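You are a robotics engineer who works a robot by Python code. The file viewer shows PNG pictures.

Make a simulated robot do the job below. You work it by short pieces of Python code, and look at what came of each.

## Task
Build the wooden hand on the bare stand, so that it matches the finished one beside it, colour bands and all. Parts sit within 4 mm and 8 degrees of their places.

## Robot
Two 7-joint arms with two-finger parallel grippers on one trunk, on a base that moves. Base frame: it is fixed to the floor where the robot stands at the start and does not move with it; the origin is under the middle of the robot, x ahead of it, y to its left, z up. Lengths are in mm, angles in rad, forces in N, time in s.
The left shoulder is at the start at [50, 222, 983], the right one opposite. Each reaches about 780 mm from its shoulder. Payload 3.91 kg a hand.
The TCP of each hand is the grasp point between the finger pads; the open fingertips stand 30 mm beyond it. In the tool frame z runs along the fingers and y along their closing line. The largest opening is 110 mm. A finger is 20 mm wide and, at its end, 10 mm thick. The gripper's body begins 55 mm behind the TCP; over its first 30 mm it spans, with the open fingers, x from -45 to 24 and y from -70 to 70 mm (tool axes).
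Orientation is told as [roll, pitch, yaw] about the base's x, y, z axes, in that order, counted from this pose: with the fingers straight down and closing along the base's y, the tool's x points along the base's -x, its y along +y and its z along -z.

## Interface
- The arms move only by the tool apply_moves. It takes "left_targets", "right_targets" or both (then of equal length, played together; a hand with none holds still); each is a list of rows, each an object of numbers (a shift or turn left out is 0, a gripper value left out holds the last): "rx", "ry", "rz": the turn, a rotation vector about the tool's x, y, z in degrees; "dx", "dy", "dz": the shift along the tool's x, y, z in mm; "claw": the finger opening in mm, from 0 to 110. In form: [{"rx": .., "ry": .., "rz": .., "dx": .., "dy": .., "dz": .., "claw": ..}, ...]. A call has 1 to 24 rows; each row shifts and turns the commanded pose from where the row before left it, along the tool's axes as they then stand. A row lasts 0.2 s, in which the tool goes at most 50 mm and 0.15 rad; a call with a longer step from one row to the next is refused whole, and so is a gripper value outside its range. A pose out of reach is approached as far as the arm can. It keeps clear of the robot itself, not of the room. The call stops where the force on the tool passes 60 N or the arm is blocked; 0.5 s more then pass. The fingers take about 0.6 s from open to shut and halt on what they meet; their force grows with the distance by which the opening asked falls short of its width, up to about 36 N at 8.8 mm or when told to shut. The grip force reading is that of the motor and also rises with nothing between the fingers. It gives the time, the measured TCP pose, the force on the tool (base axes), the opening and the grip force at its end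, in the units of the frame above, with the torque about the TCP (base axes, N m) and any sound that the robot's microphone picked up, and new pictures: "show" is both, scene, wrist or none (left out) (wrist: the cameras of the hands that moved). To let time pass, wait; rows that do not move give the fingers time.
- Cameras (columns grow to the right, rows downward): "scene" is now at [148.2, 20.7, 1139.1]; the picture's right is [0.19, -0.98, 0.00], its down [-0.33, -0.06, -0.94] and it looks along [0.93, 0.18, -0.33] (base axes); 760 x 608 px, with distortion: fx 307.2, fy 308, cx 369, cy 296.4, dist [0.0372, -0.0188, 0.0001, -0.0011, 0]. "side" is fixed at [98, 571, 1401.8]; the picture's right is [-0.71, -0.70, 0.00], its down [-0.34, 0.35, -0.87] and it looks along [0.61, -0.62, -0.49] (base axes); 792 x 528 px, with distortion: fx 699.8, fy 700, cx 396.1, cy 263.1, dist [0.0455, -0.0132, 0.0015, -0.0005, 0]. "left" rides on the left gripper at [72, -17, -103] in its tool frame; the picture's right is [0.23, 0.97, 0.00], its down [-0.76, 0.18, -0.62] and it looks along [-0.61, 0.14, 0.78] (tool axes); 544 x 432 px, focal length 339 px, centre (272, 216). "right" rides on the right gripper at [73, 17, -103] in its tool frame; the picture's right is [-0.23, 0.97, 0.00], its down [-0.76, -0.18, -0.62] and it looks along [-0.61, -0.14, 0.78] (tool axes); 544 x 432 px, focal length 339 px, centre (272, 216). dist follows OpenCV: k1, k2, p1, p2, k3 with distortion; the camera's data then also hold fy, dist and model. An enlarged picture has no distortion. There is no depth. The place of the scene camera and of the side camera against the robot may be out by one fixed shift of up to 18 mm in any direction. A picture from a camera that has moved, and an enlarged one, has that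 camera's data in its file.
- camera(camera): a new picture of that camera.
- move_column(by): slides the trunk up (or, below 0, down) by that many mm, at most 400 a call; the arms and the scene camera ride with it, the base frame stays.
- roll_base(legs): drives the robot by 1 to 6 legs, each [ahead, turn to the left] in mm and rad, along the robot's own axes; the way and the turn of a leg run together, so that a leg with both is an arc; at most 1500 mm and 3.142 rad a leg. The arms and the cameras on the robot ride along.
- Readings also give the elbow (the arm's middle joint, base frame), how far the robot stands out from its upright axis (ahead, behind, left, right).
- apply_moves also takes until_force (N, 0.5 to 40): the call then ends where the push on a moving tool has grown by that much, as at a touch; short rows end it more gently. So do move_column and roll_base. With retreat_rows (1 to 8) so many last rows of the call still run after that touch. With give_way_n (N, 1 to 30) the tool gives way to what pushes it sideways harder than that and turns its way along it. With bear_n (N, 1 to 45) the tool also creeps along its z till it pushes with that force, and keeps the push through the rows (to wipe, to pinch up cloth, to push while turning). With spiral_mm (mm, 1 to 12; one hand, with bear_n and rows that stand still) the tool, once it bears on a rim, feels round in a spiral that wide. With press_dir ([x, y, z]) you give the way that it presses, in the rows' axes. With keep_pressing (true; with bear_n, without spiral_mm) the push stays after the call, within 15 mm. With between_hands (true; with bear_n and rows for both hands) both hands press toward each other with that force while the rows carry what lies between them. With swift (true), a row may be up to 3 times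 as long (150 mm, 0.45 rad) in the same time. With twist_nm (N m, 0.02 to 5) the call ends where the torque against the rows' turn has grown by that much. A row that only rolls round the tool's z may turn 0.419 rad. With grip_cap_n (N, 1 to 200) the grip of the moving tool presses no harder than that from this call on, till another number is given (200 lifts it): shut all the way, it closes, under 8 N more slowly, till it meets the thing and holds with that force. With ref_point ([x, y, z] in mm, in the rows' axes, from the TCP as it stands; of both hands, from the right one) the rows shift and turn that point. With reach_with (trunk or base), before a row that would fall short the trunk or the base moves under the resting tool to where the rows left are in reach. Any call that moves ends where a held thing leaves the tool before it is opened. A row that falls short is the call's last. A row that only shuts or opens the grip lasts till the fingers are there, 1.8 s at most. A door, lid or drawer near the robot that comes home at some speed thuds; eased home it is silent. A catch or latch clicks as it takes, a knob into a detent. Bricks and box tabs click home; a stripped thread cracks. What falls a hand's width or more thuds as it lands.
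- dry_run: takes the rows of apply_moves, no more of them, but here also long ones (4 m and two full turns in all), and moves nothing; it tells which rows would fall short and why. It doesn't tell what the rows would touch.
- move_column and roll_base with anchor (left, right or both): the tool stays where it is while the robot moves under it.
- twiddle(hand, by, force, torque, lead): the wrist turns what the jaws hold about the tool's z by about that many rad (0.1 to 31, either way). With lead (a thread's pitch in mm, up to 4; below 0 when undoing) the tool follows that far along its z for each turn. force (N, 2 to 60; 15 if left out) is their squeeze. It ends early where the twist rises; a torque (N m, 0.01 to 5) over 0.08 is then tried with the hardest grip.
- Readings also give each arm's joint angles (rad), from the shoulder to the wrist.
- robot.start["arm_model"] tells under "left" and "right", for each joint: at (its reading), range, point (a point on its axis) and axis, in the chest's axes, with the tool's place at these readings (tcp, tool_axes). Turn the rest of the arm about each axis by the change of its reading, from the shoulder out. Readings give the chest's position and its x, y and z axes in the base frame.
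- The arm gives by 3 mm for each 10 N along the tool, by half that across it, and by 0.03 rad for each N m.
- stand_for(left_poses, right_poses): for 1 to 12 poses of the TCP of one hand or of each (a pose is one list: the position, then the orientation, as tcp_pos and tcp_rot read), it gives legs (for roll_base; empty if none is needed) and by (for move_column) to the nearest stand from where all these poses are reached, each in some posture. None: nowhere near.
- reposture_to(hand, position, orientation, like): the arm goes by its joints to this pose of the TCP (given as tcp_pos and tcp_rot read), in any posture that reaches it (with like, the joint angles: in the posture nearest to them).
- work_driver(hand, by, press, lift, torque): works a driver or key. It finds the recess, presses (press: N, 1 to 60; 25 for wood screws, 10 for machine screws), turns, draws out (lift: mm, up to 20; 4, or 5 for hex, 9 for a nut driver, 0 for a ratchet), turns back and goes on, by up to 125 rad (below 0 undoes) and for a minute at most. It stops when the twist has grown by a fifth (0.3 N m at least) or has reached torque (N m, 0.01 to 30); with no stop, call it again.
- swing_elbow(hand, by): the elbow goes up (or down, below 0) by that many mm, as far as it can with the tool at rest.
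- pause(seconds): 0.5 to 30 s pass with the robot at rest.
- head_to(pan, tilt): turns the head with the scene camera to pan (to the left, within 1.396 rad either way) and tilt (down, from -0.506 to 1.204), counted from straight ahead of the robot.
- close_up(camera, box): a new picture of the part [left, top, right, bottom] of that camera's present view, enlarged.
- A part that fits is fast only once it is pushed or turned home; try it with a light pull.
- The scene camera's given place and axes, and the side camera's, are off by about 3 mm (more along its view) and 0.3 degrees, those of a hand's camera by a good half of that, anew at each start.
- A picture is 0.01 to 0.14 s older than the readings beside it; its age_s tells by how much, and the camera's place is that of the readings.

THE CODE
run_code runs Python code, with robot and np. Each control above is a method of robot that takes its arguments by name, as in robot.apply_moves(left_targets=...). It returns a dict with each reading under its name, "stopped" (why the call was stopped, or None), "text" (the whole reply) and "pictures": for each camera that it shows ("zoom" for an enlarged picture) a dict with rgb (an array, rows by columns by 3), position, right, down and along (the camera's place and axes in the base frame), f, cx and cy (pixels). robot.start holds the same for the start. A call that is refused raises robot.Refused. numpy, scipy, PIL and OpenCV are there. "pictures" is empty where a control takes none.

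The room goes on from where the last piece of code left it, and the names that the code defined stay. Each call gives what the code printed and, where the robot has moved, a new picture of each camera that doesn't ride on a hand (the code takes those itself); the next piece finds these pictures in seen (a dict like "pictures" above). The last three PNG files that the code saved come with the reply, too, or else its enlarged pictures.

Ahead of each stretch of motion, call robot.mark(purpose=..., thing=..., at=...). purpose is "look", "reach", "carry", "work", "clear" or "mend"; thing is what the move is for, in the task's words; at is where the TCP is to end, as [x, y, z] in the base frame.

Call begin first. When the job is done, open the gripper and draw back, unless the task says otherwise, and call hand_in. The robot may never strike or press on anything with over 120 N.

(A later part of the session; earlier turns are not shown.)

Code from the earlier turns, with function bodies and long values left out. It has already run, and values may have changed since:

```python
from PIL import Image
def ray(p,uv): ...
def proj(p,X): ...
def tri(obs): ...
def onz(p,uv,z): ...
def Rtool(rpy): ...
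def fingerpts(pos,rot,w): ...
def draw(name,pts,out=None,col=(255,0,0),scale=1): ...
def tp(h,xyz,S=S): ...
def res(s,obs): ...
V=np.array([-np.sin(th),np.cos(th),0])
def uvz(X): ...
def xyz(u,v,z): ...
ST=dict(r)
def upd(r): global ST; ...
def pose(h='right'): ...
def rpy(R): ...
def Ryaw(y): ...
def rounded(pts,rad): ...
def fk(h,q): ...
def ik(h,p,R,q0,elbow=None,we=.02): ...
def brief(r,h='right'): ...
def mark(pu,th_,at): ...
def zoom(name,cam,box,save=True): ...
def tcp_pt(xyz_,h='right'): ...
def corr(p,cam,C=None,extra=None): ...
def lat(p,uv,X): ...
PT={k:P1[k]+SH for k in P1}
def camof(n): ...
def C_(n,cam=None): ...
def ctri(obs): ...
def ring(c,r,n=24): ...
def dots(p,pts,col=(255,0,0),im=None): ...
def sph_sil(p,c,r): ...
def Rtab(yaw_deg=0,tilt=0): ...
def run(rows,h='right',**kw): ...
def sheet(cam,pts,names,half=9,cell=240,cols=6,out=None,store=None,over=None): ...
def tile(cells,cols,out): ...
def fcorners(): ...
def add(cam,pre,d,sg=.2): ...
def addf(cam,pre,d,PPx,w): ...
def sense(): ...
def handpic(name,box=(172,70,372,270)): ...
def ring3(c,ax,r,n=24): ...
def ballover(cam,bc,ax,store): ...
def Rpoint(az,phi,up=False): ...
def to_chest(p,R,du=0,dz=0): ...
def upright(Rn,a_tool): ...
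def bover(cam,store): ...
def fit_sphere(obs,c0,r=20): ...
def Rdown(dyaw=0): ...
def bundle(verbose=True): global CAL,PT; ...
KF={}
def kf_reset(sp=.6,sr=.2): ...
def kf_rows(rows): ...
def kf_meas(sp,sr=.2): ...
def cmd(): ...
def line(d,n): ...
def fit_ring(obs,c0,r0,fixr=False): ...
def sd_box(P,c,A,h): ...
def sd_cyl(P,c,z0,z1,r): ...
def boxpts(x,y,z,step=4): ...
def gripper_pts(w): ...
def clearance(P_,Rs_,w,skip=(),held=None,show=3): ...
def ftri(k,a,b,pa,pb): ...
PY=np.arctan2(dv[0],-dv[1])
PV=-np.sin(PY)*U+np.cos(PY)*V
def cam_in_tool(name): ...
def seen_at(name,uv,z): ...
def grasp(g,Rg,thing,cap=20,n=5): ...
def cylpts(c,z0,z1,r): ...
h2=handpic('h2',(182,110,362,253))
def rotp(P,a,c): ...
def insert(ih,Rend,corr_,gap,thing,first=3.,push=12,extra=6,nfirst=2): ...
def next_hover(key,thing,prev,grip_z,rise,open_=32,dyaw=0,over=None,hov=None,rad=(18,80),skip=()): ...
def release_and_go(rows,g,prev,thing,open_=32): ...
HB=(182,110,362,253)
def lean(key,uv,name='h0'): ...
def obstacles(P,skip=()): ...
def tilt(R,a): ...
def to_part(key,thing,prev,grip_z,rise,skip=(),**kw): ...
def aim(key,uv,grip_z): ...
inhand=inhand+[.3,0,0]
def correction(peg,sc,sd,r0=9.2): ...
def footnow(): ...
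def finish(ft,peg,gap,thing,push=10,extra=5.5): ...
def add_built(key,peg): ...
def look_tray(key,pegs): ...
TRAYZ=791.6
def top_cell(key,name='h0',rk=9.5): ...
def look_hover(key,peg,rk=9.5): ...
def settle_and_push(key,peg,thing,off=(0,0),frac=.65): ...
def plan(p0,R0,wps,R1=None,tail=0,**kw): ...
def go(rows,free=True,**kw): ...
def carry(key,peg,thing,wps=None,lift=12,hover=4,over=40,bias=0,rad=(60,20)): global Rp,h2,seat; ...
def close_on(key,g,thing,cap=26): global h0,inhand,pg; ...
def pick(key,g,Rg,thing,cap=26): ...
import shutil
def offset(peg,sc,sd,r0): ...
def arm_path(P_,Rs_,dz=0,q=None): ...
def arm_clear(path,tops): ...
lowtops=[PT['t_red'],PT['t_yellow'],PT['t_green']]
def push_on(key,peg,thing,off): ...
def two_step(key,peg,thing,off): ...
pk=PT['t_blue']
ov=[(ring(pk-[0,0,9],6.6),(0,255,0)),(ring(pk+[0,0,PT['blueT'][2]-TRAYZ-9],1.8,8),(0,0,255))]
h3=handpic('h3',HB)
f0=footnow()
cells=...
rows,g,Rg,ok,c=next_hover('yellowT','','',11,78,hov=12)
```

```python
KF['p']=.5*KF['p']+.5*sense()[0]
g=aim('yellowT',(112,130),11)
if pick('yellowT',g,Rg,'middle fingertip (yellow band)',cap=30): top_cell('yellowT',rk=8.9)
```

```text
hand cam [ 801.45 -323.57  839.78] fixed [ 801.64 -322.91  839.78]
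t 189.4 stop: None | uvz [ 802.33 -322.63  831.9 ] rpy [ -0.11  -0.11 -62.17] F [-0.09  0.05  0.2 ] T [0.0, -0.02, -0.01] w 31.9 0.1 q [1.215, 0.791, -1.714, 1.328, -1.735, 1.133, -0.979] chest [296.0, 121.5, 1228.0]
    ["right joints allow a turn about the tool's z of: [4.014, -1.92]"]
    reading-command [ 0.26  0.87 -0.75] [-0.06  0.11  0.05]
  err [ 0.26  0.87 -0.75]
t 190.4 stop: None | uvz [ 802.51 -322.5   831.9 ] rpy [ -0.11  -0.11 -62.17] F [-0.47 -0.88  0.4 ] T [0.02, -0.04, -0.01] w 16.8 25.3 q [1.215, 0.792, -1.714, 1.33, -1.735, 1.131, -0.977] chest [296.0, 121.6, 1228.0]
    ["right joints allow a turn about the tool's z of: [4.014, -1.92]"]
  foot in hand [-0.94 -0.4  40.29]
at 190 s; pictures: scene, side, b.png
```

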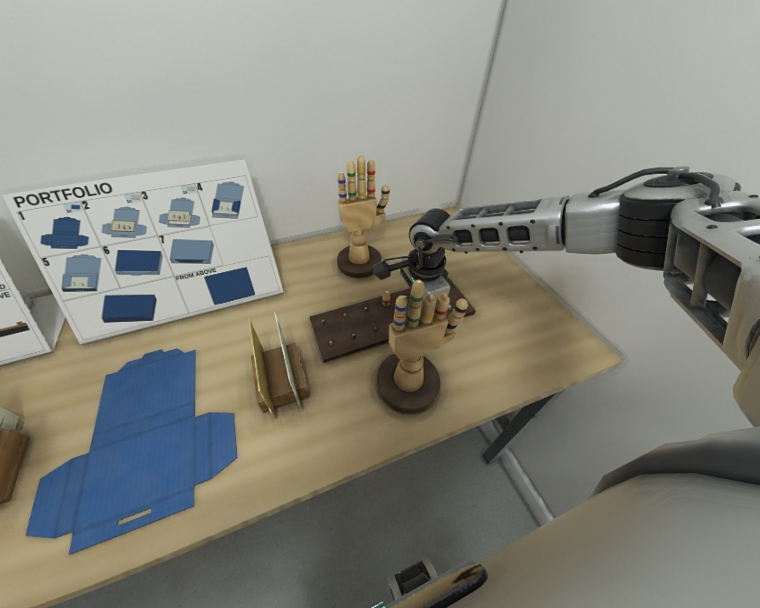

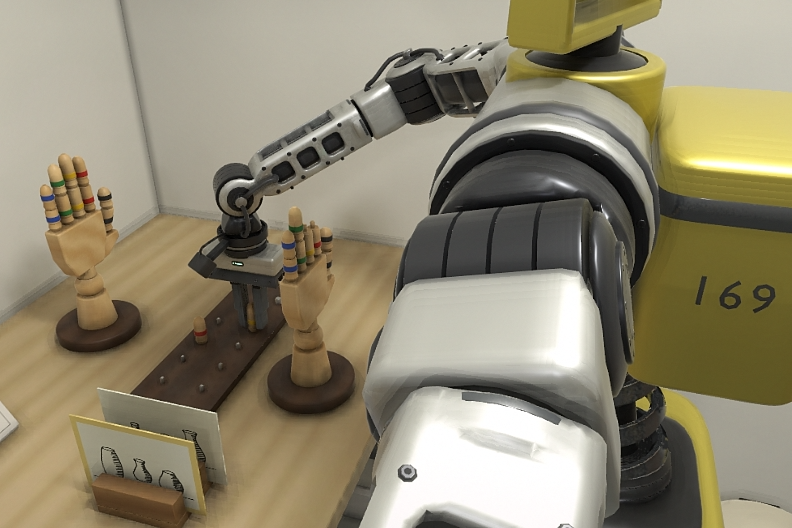

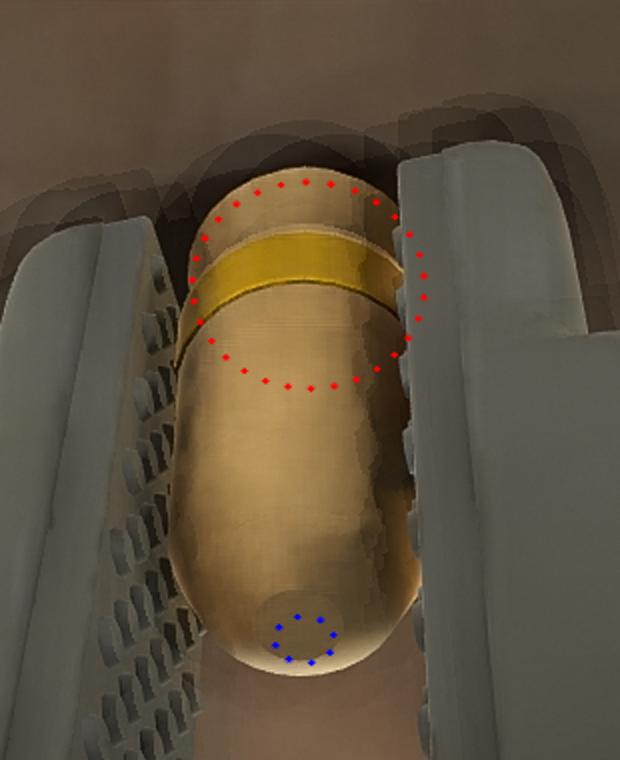

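```python
s_=PT['t_yellow']-[0,0,9]-Rdown(np.degrees(PY))@inhand;p=cmd()[0]
if carry('yellowT',PT['t_yellow'],'middle fingertip (yellow band)',wps=[np.r_[p[:2],s_[2]+25],s_+[0,0,42]-6*PV],bias=-.4): look_hover('yellowT',PT['t_yellow'],9.0)
```

```text
t 191.4 stop: None | uvz [ 802.12 -321.96  844.6 ] rpy [ -0.06  -0.11 -62.22] F [-0.27 -0.08  0.2 ] T [0.02, -0.02, 0.01] w 16.8 24.9 q [1.236, 0.805, -1.709, 1.356, -1.731, 1.155, -0.969] chest [296.0, 121.5, 1228.1]
    ["right joints allow a turn about the tool's z of: [4.014, -1.92]"]
    reading-command [0.41 1.03 0.37] [-0.12  0.06 -0.01]
18 every row is in reach
  clearance [('greenT', (3.2, 14)), ('yellowLpeg', (7.5, 17)), ('greenLpeg', (12.1, 17))]
t 195.3 stop: None | uvz [ 673.87 -247.45 1068.3 ] rpy [ -0.06   0.17 -64.57] F [ 0.52 -0.95 -0.2 ] T [0.02, -0.01, -0.01] w 16.8 25.4 q [1.609, 1.045, -1.525, 2.178, -1.508, 1.623, -0.394] chest [294.5, 120.5, 1234.8]
    ["right joints allow a turn about the tool's z of: [3.316, -2.618]"]
    reading-command [0.81 1.29 0.9 ] [ 0.14  0.09 -0.1 ]
  err [ 0.8   0.89 13.9 ]
  foot [ 673.36 -248.04 1027.8 ] peg [ 672.62 -249.03 1022.9 ] rpy [ -0.06   0.17 -64.57]
at 195 s; pictures: scene, side, b.png, a.png
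```

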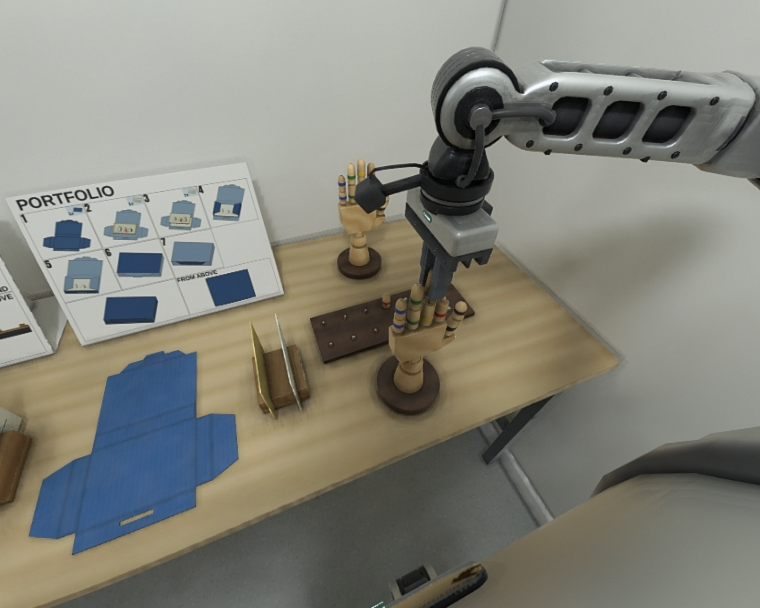

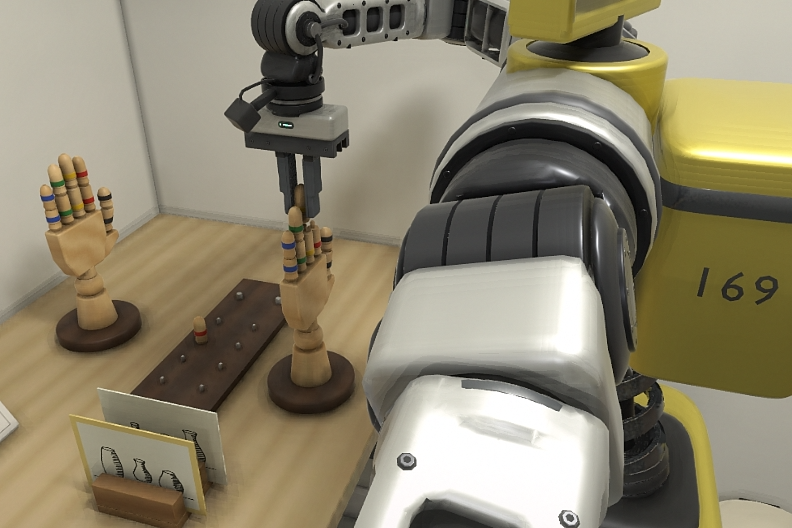

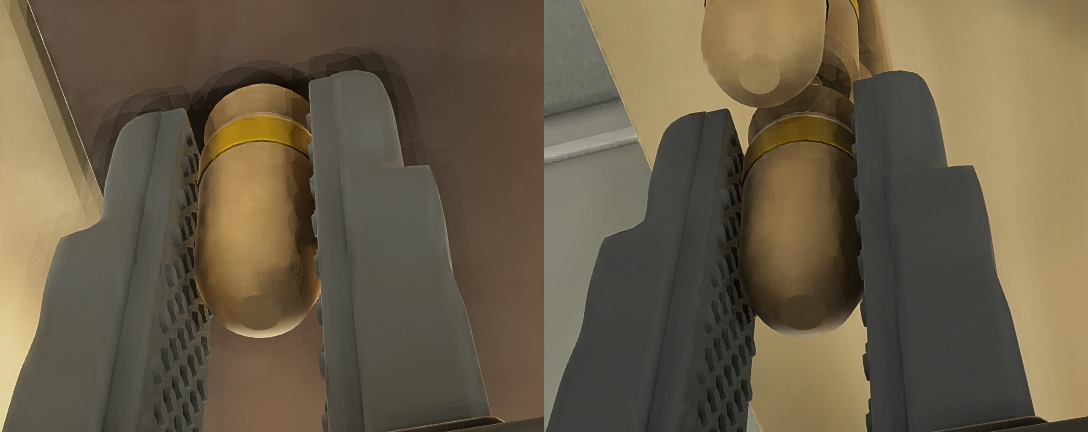

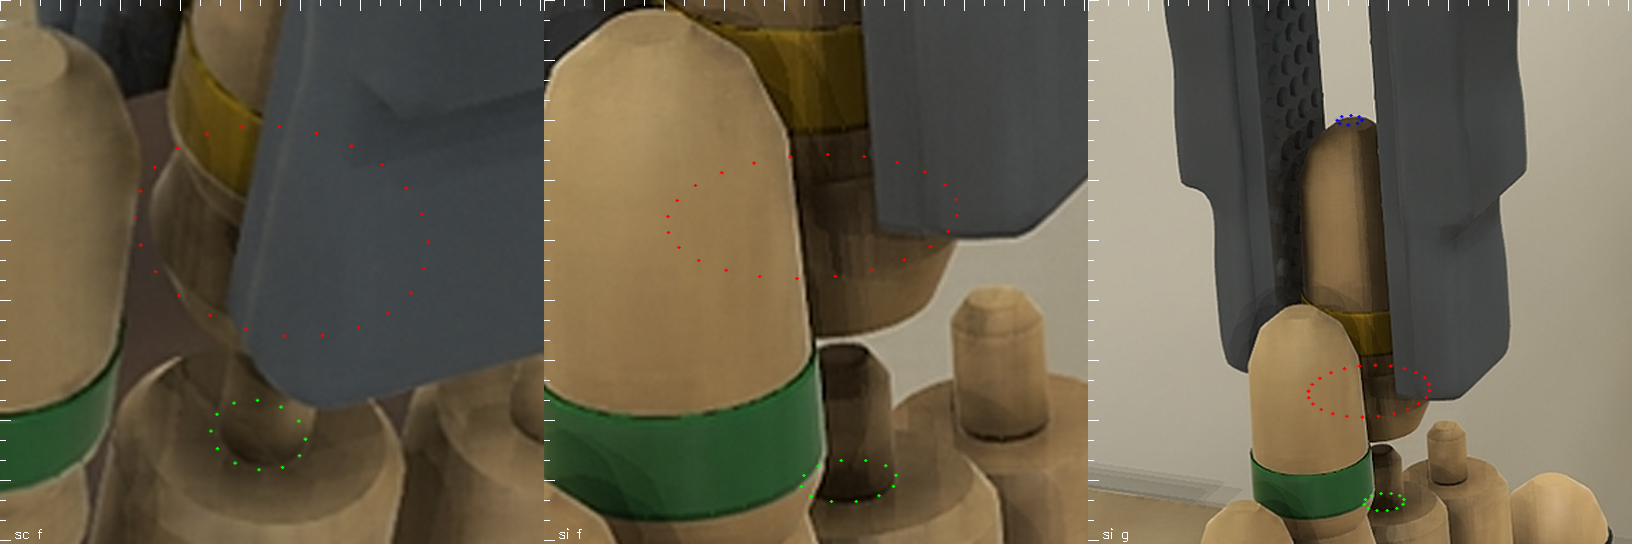

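```python
_finish=finish
def finish(ft,peg,gap,thing): return _finish(ft,peg,gap,thing,push=13,extra=8)
ok=push_on('yellowT',PT['t_yellow'],'middle fingertip (yellow band)',(-.5,-.7))
```

```text
needed [-0.23 -0.29 -4.9 ] command-reading [-0.68 -1.17 -0.76]
  left over [-0.23 -0.29  0.  ]
t 197.8 stop: stopped in row 10 (right hand): the force on the tool changed by as much as was asked; the commanded pose now lies on the row's line, as far along as the tool got | uvz [ 672.63 -247.02 1055.4 ] rpy [  0.17   0.17 -64.4 ] F [-1.16  0.16  0.4 ] T [0.03, 0.04, 0.02] w 16.8 25.1 q [1.576, 1.049, -1.538, 2.185, -1.548, 1.599, -0.393] chest [294.3, 120.5, 1234.7]
    ["right joints allow a turn about the tool's z of: [3.316, -2.618]", 'heard: snap', "stopped in row 10 (right hand): the force on the tool changed by as much as was asked; the commanded pose now lies on the row's line, as far along as the tool got"]
  foot moved [ -1.22  -0.25 -13.23] of 13.900300071099764
snap foot-peg [-0.49  0.74 -8.33]
at 198 s; pictures: scene, side, a.png
```

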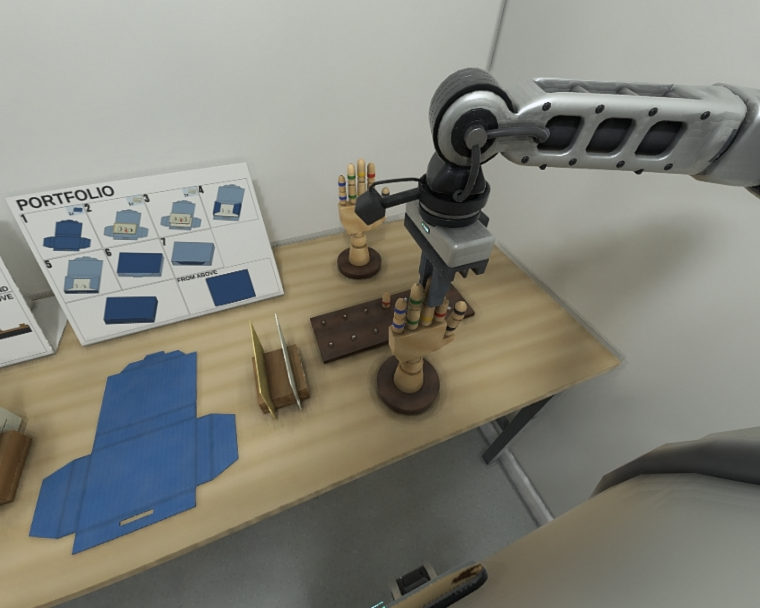

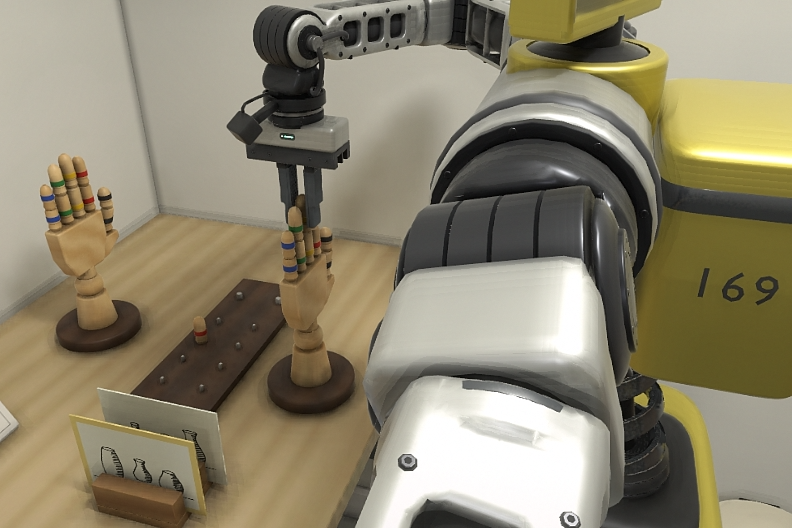

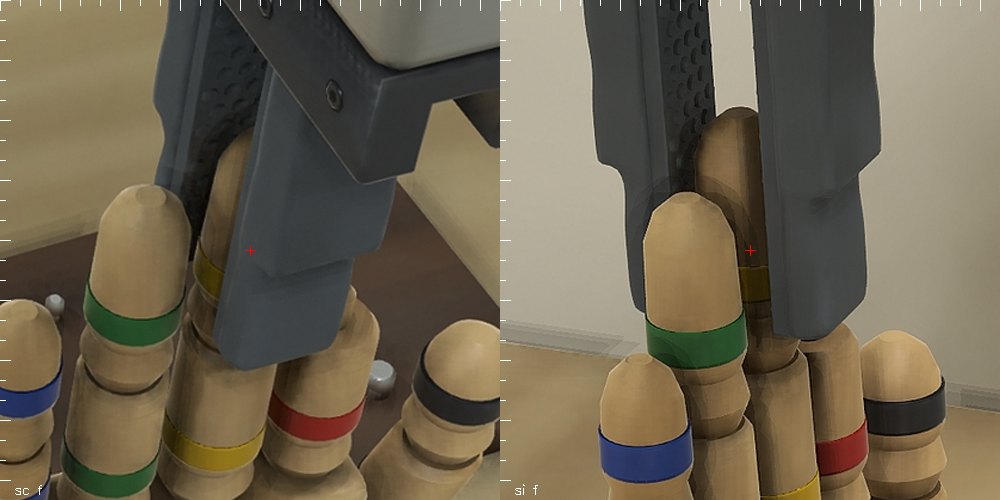

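```python
add_built('yellowT',PT['t_yellow']);PT['e_yellow']=PT['t_yellow']+[0,0,PT['yellowT'][2]-TRAYZ-9]
tops=lowtops+[PT['e_green'],PT['e_yellow']]
p,R=cmd();g_=np.r_[PT['redT'][:2],832.6];_,P_,Rs_=plan(p,R,[p+[0,0,66],g_+[0,0,255],g_],Rdown(0),n=12,rad=[18,80]);ca=arm_clear(arm_path(P_,Rs_),tops);print('arm',ca)
if ca>10:
    g,Rg=to_part('redT','index fingertip (red band)','middle fingertip (yellow band)',11,66)
    look_tray('redT',['t_red','e_yellow'])
```

```text
arm 43.12581389007897
t 198.3 stop: None | uvz [ 672.72 -247.06 1055.4 ] rpy [  0.17   0.17 -64.4 ] F [-0.67  0.01 -0.3 ] T [-0.02, 0.0, 0.0] w 31.7 0.1 q [1.576, 1.049, -1.538, 2.185, -1.548, 1.599, -0.393] chest [294.4, 120.5, 1234.8]
    ["right joints allow a turn about the tool's z of: [3.316, -2.618]"]
16 every row is in reach
  clearance [('yellowT', (6.0, 0)), ('greenT', (9.2, 0)), ('redT', (10.8, 15))]
t 202.0 stop: None | uvz [ 863.05 -273.93  872.3 ] rpy [  0.    -0.17 -62.11] F [0.14 0.04 0.  ] T [0.01, 0.01, -0.02] w 31.7 0.1 q [1.251, 0.56, -1.604, 1.063, -1.717, 1.264, -1.04] chest [294.3, 120.8, 1236.0]
    ["right joints allow a turn about the tool's z of: [4.014, -1.92]"]
    reading-command [ 0.88  0.12 -1.06] [-0.22  0.03  0.03]
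  elbow [ 615.61 -395.91 1154.1 ]
at 202 s; pictures: scene, side, a.png
```

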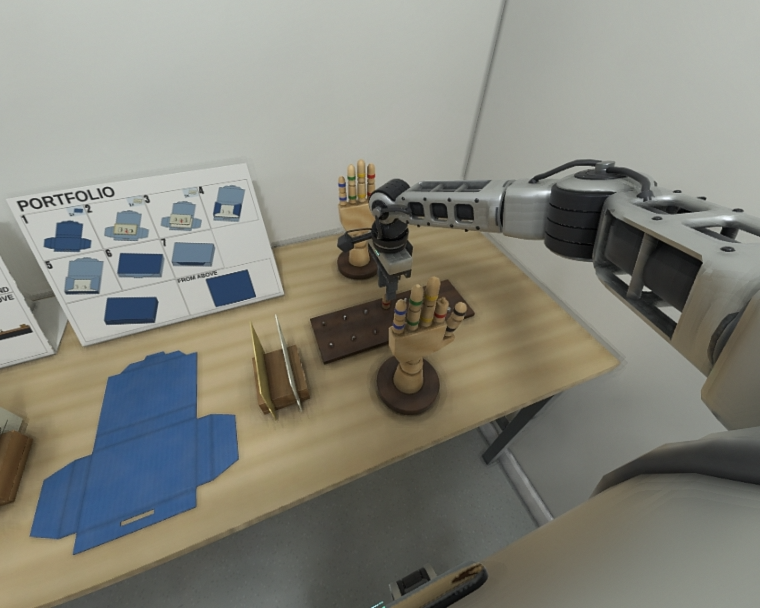

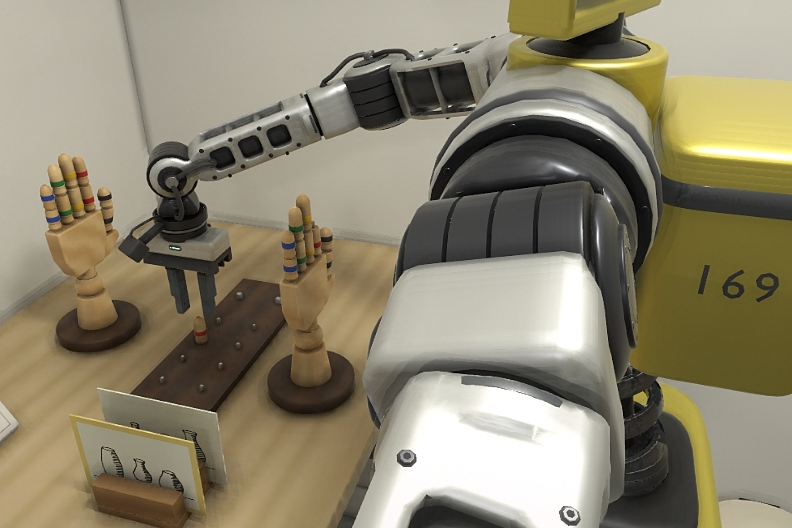

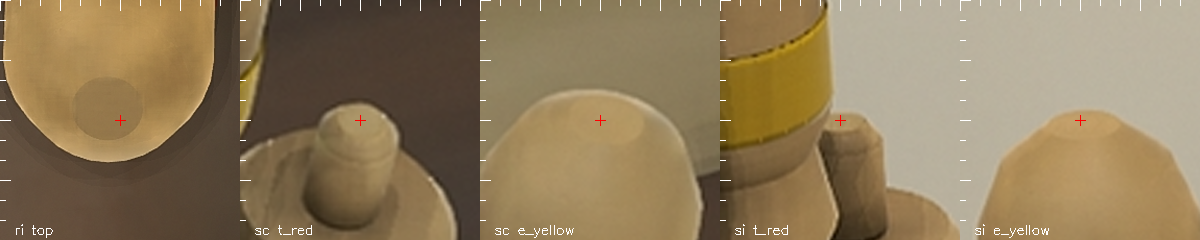

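```python
g=aim('redT',(107,109),11)
if pick('redT',g,Rg,'index fingertip (red band)',cap=30):
    top_cell('redT',rk=8.8);shutil.copy('b.png','c.png')
    s_=PT['t_red']-[0,0,9]-Rdown(np.degrees(PY))@inhand;p=cmd()[0]
    if carry('redT',PT['t_red'],'index fingertip (red band)',wps=[np.r_[p[:2],s_[2]+25]-10*V,s_+[0,0,42]-9*PV],bias=-.9): look_hover('redT',PT['t_red'],8.8)
```

```text
hand cam [ 861.89 -272.81  834.55] fixed [ 861.83 -273.52  834.55]
t 203.7 stop: None | uvz [ 861.94 -273.91  832.5 ] rpy [  0.    -0.23 -62.11] F [-0.55 -0.39 -0.1 ] T [0.03, 0.04, 0.0] w 31.7 0.1 q [1.182, 0.504, -1.613, 0.951, -1.728, 1.19, -1.084] chest [294.3, 120.9, 1236.0]
    ["right joints allow a turn about the tool's z of: [4.014, -1.92]"]
    reading-command [ 0.23 -0.82 -0.1 ] [-0.23  0.02  0.07]
  err [ 0.23 -0.82 -0.1 ]
t 204.7 stop: None | uvz [ 860.95 -272.14  833.6 ] rpy [  0.    -0.17 -62.11] F [ 0.17 -0.54  3.5 ] T [-0.02, 0.04, 0.0] w 16.0 26.3 q [1.182, 0.504, -1.613, 0.955, -1.728, 1.19, -1.082] chest [294.1, 120.8, 1236.1]
    ["right joints allow a turn about the tool's z of: [4.014, -1.92]"]
  foot in hand [-0.24  0.4  41.7 ]
t 205.7 stop: None | uvz [ 862.3  -273.43  845.5 ] rpy [  0.11  -0.23 -62.11] F [-0.11 -1.07 -1.1 ] T [0.0, 0.0, 0.02] w 16.0 26.6 q [1.203, 0.524, -1.611, 0.991, -1.728, 1.211, -1.066] chest [294.3, 120.8, 1236.0]
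    ["right joints allow a turn about the tool's z of: [4.014, -1.92]"]
    reading-command [-0.18  0.12  0.45] [-0.2  -0.03  0.06]
19 every row is in reach
  clearance [('yellowT', (4.1, 18)), ('redLpeg', (5.8, 18)), ('yellowL', (8.0, 18))]
t 209.9 stop: None | uvz [ 673.44 -271.86 1061.1 ] rpy [ -0.06   0.06 -64.69] F [0.42 1.02 0.  ] T [0.0, -0.01, 0.0] w 16.0 26.5 q [1.55, 1.121, -1.487, 2.182, -1.541, 1.63, -0.466] chest [294.3, 120.9, 1235.5]
    ["right joints allow a turn about the tool's z of: [3.491, -2.443]"]
    reading-command [ 1.49  0.89 -1.06] [ 0.03  0.06 -0.24]
  err [ 1.46 -0.01 11.94]
  foot [ 673.37 -271.41 1019.58] peg [ 671.96 -271.42 1016.64] rpy [ -0.06   0.06 -64.69]
at 210 s; pictures: scene, side, c.png, b.png, a.png
```

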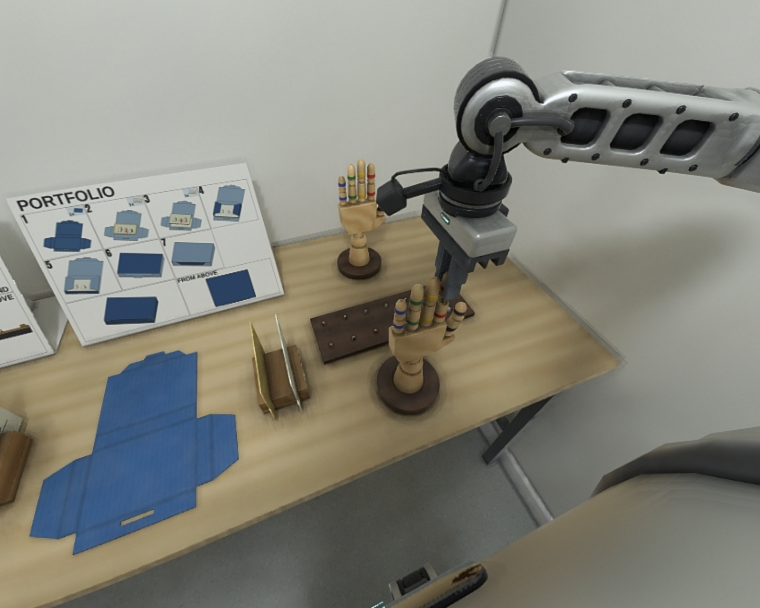

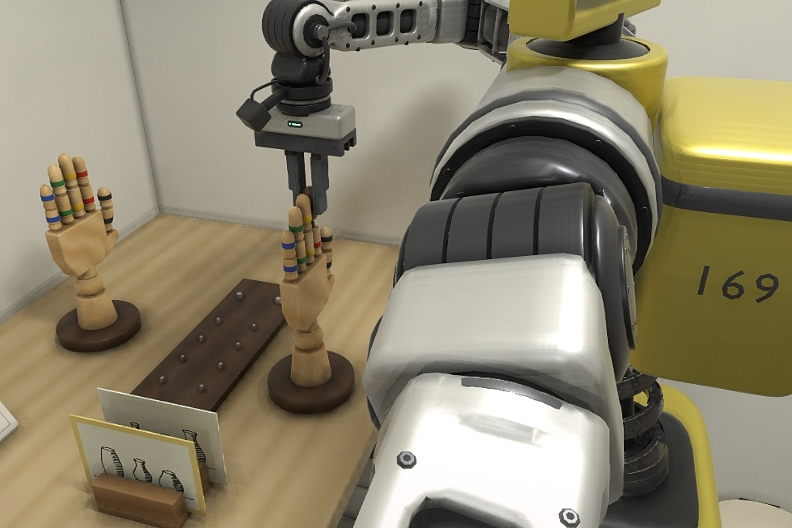

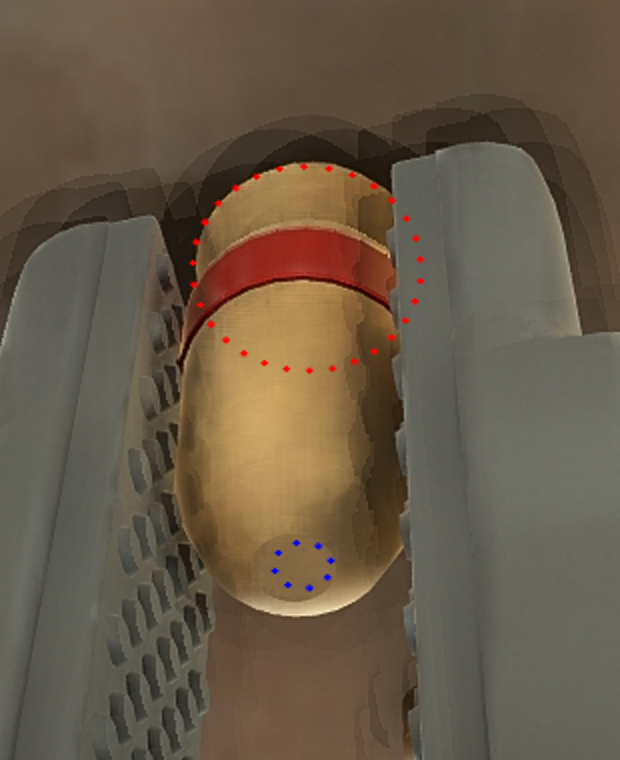

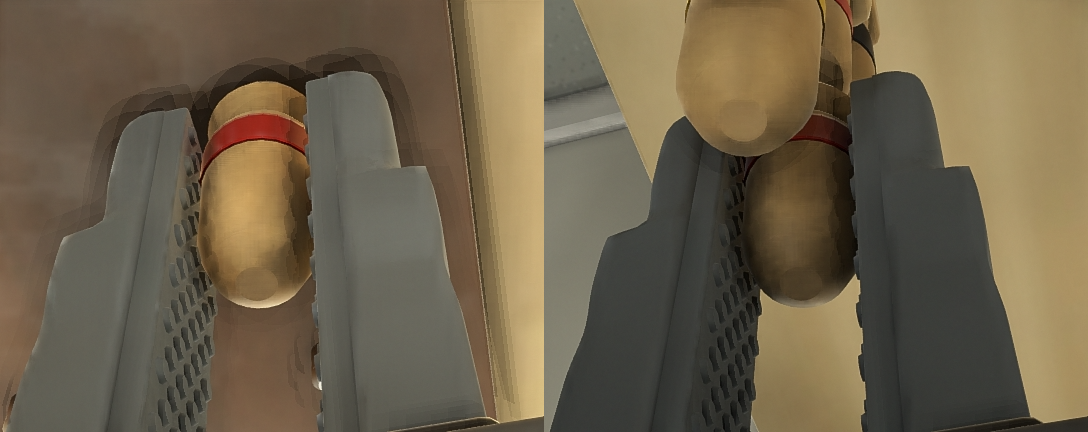

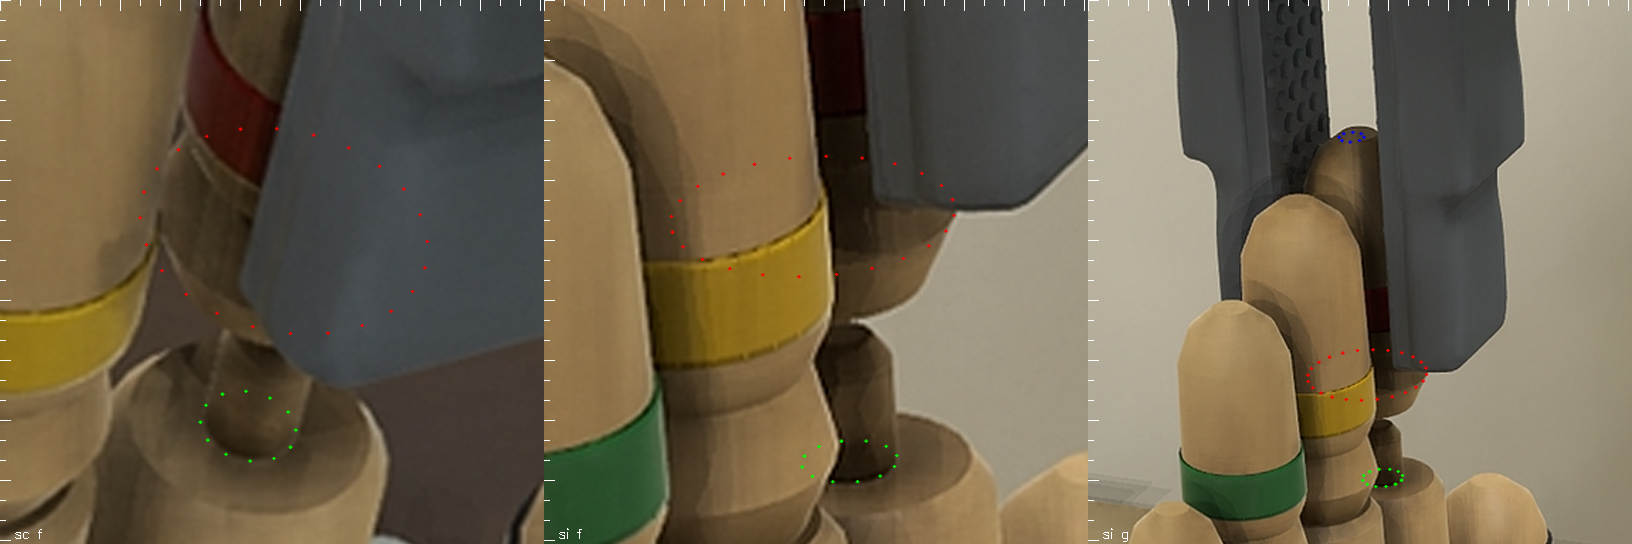

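```python
ok=two_step('redT',PT['t_red'],'index fingertip (red band)',(-.1,-.7))
```

```text
t 210.4 stop: None | uvz [ 673.25 -271.99 1061.1 ] rpy [ -0.06   0.06 -64.69] F [ 0.31 -0.28  0.5 ] T [0.0, -0.01, 0.01] w 16.0 26.4 q [1.55, 1.122, -1.487, 2.182, -1.541, 1.63, -0.466] chest [294.3, 120.8, 1235.5]
    ["right joints allow a turn about the tool's z of: [3.316, -2.443]"]
    reading-command [ 1.85 -0.43 -0.25] [ 0.03  0.06 -0.21]
  now [-1.17  0.8  -2.94]
  left over [-1.17  0.8   0.  ]
t 212.7 stop: stopped in row 9 (right hand): the force on the tool changed by as much as was asked; the commanded pose now lies on the row's line, as far along as the tool got | uvz [ 670.41 -270.94 1049.8 ] rpy [ -0.06   0.06 -64.69] F [ 0.15 -1.21  0.7 ] T [-0.02, -0.02, 0.04] w 16.1 27.0 q [1.531, 1.122, -1.522, 2.19, -1.578, 1.592, -0.459] chest [295.0, 120.7, 1239.0]
    ["right joints allow a turn about the tool's z of: [3.316, -2.443]", 'heard: snap', "stopped in row 9 (right hand): the force on the tool changed by as much as was asked; the commanded pose now lies on the row's line, as far along as the tool got"]
  foot moved [ -3.22   1.37 -11.54] of 11.939772440077832
snap foot-peg [-1.95  1.26 -8.6 ]
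at 213 s; pictures: scene, side, a.png
```

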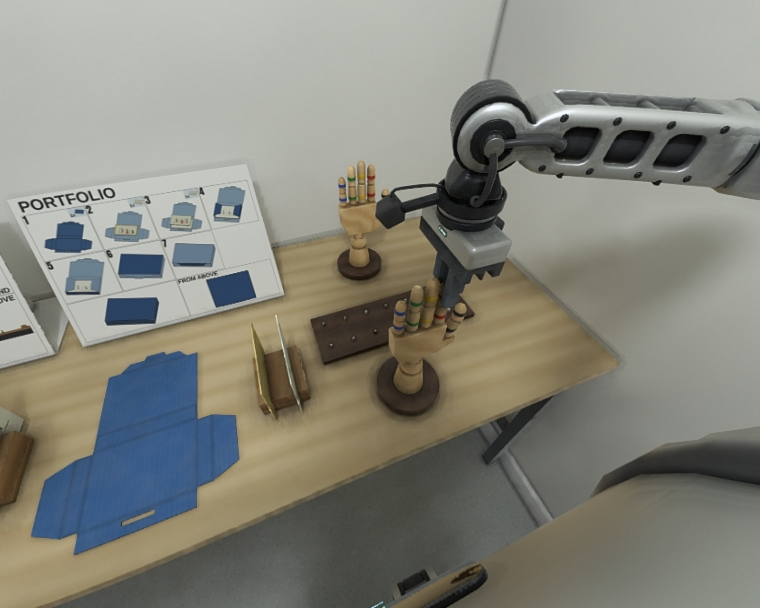

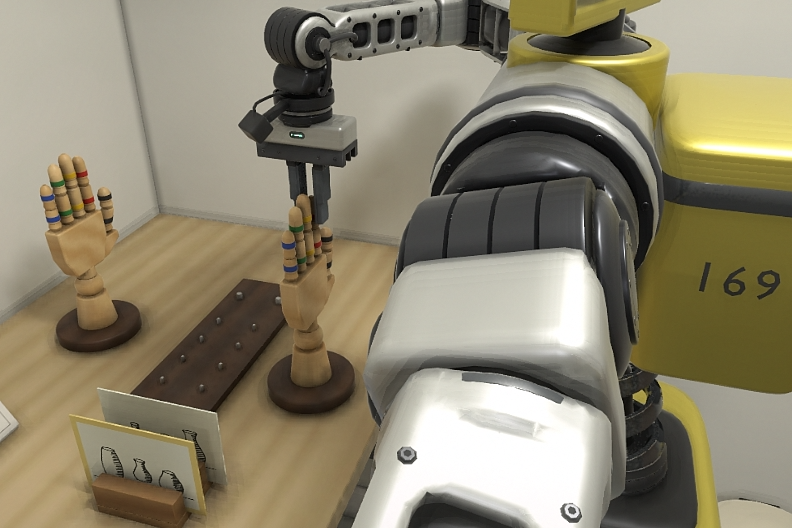

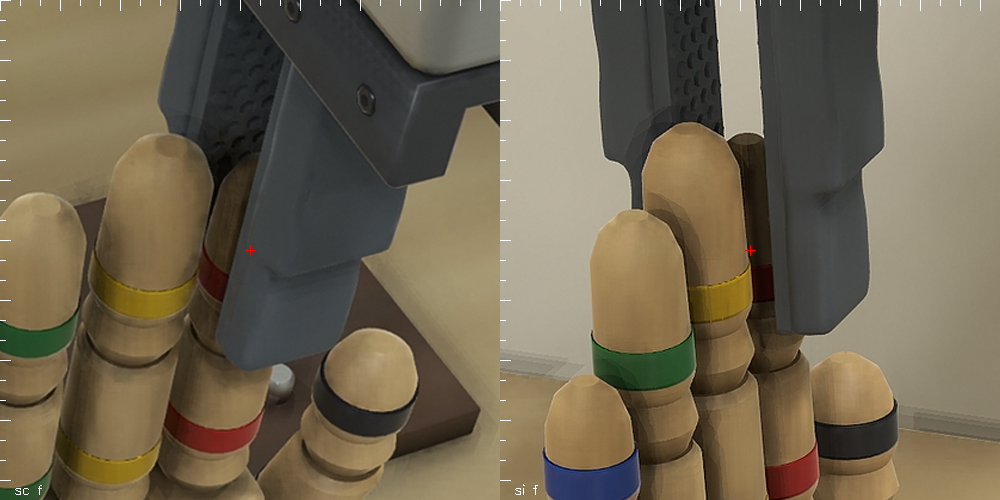

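```python
add_built('redT',PT['t_red']);PT['e_red']=PT['t_red']+[0,0,PT['redT'][2]-TRAYZ-9];PT['e_black']=PT['t_black']+[0,0,24.8]
end=xyz(690,-400,1135);mark('clear','index fingertip (red band)',end);run([dict(claw=34)])
KF['p']=sense()[0];p,R=cmd()
rows,P_,Rs_=plan(p,R,[p+[0,0,75]-6*PV,end],R,claw=80,c0=34,clawspan=(.4,1),rad=35,vmax=36)
t=robot.dry_run(right_targets=rows)['text'];print(t)
if clearance(P_,Rs_,34)>2 and 'every row is in reach' in t: go(rows)
ne=['e_blue','e_green','e_yellow','e_red','e_black'];nm=['m_blue','m_green','m_yel','m_red','m_black']
tile(sheet('scene',[PT[k] for k in ne],ne,store='Q_')+sheet('side',[PT[k] for k in ne],ne,store='R_')+sheet('scene',[PT[k] for k in nm],nm,store='Q_')+sheet('side',[PT[k] for k in nm],nm,store='R_'),5,'a.png')
cb_=PT['stand']+[0,0,60];cm=xyz(1036.7,-270.6,921)
tile(sheet('scene',[cb_,cm],['built','model'],half=155,cell=700,over=[]),2,'b.png');tile(sheet('side',[cb_,cm],['built','model'],half=165,cell=700,over=[]),2,'c.png')
```

```text
t 213.3 stop: None | uvz [ 670.41 -270.94 1049.8 ] rpy [ -0.06   0.06 -64.69] F [ 0.43 -0.9   0.3 ] T [-0.01, -0.02, 0.02] w 33.7 0.0 q [1.531, 1.122, -1.522, 2.19, -1.578, 1.592, -0.459] chest [295.2, 120.7, 1239.2]
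    ["right joints allow a turn about the tool's z of: [3.316, -2.443]"]
every row is in reach
  clearance [('redT', (5.4, 1)), ('yellowT', (9.2, 0)), ('yellowL', (11.0, 0))]
t 215.3 stop: None | uvz [ 688.64 -400.84 1134.  ] rpy [  0.     0.23 -64.69] F [-0.58  0.19  0.4 ] T [-0.01, -0.03, -0.02] w 80.3 0.0 q [1.658, 1.36, -1.351, 1.93, -1.44, 1.847, -0.935] chest [295.4, 121.7, 1231.9]
    ["right joints allow a turn about the tool's z of: [3.84, -1.92]"]
    reading-command [-1.21 -1.09 -0.97] [ 0.23 -0.07 -0.17]
at 215 s; pictures: scene, side, a.png, b.png, c.png
```

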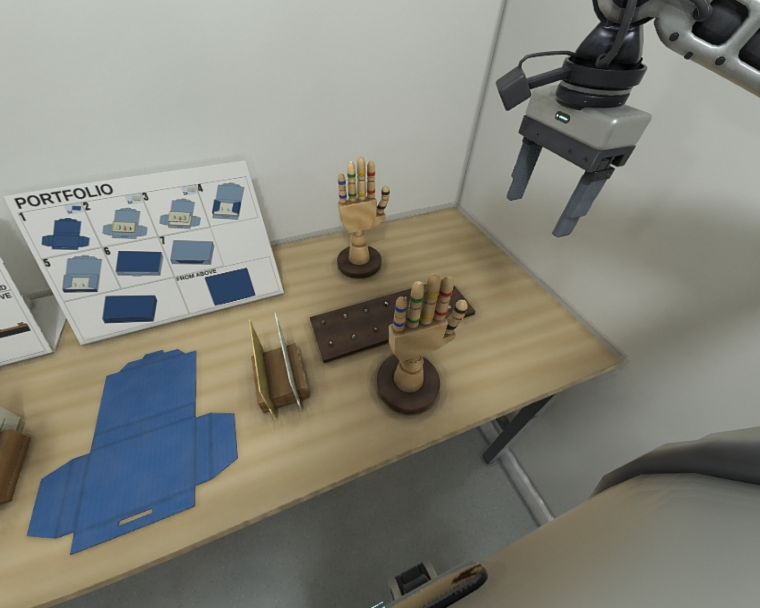

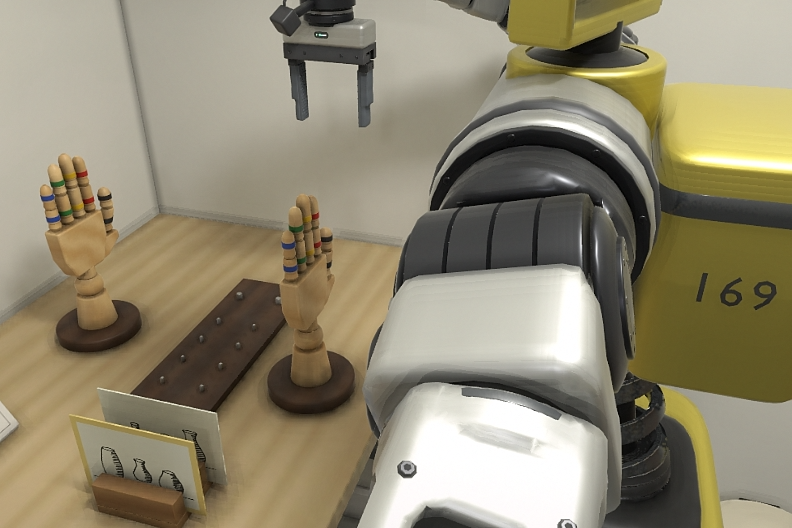

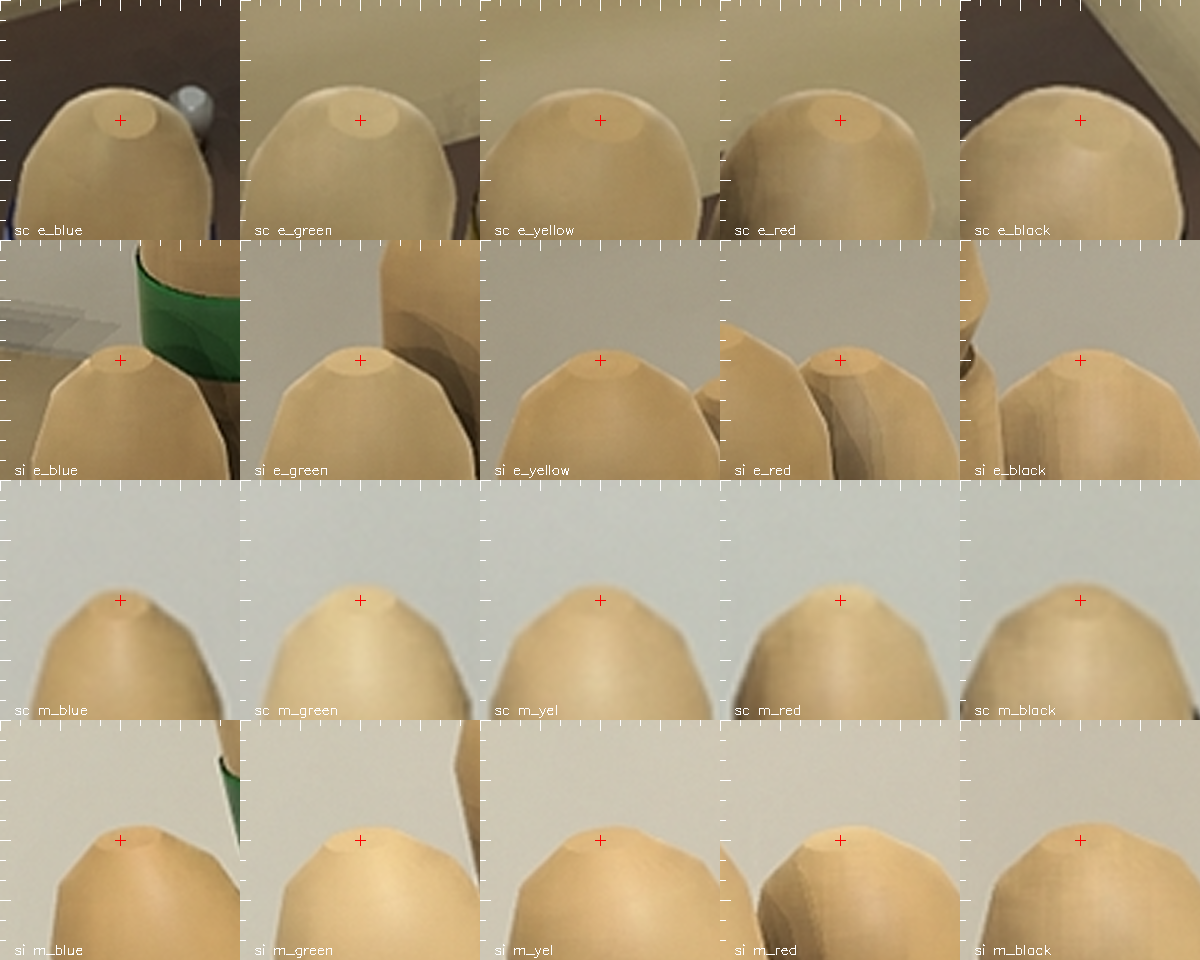

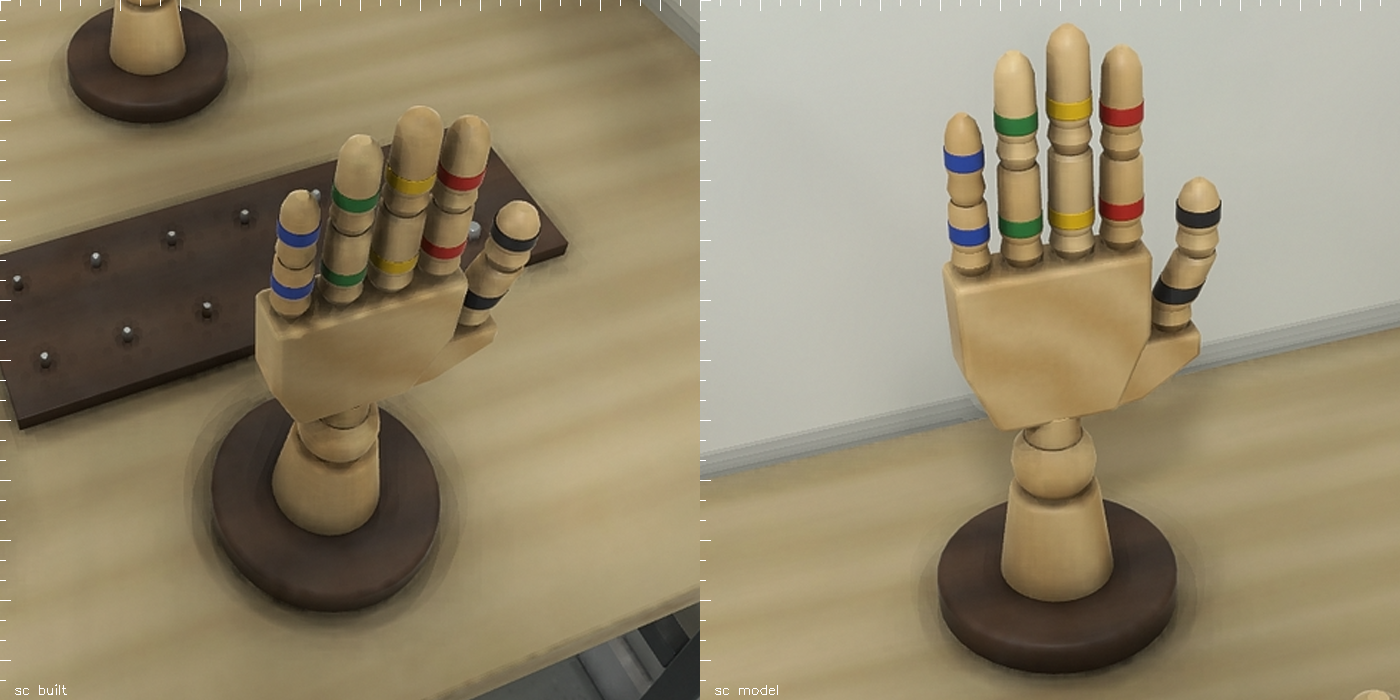

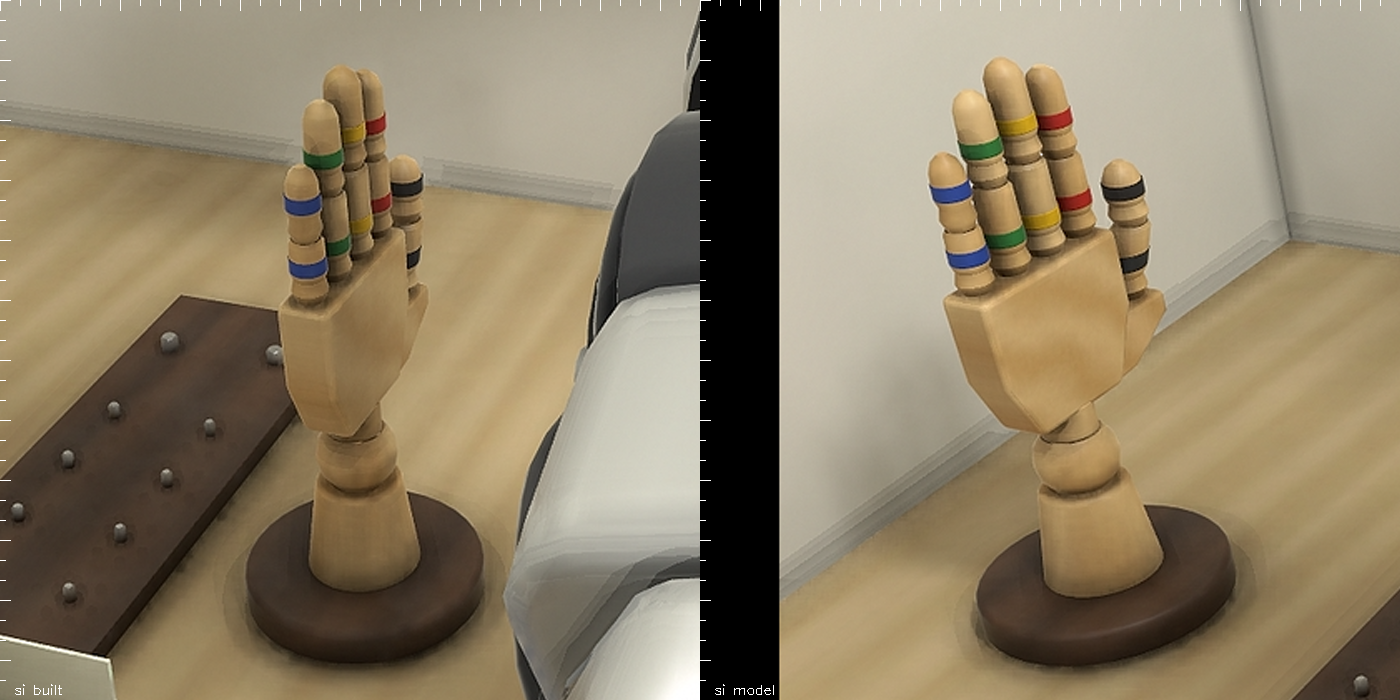

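```python
pk_={'e_blue':((124,116),(120,360)),'e_green':((364,116),(360,361)),'e_yellow':((606,118),(604,364)),'e_red':((846,118),(844,362)),'e_black':((1088,123),(1085,365))}
Bt=np.array([ftri(k,a,b,'Q_','R_') for k,(a,b) in pk_.items()]);Mt=np.array([PT[k] for k in nm])
db=Bt-Bt[:4].mean(0)*[1,1,0];dm=Mt-Mt[:4].mean(0)*[1,1,0]
for k,a,b in zip(ne,db,dm): print(k,uvz(a-b),round(float(np.linalg.norm(a-b)),1))
for T in(Bt,Mt):
    q=np.array([uvz(x) for x in T]);print('yaw',np.degrees(np.arctan(-np.polyfit(q[:,1],q[:,0],1)[0])))
```

```text
e_blue [ 674.6  -205.54 1033.52] [0.09, 0.09]
e_green [ 673.81 -227.66 1054.55] [0.12, 0.12]
e_yellow [ 672.86 -249.86 1061.53] [0.21, 0.21]
e_red [ 672.11 -272.18 1050.19] [0.16, 0.16]
e_black [ 670.56 -307.68  990.24] [0.04, 0.04]
e_blue [-0.7   0.63  0.01] 0.9
e_green [ 0.46 -0.09 -0.31] 0.6
e_yellow [-0.18  0.14 -0.1 ] 0.3
e_red [ 0.42 -0.67 -0.63] 1.0
e_black [ 0.53 -1.44  0.27] 1.6
yaw -2.2570063395446747
yaw -2.8527009074864975
at 215 s; pictures: none, as the robot has not moved
```

Request:
hand_in()

```text
Handed in.
```

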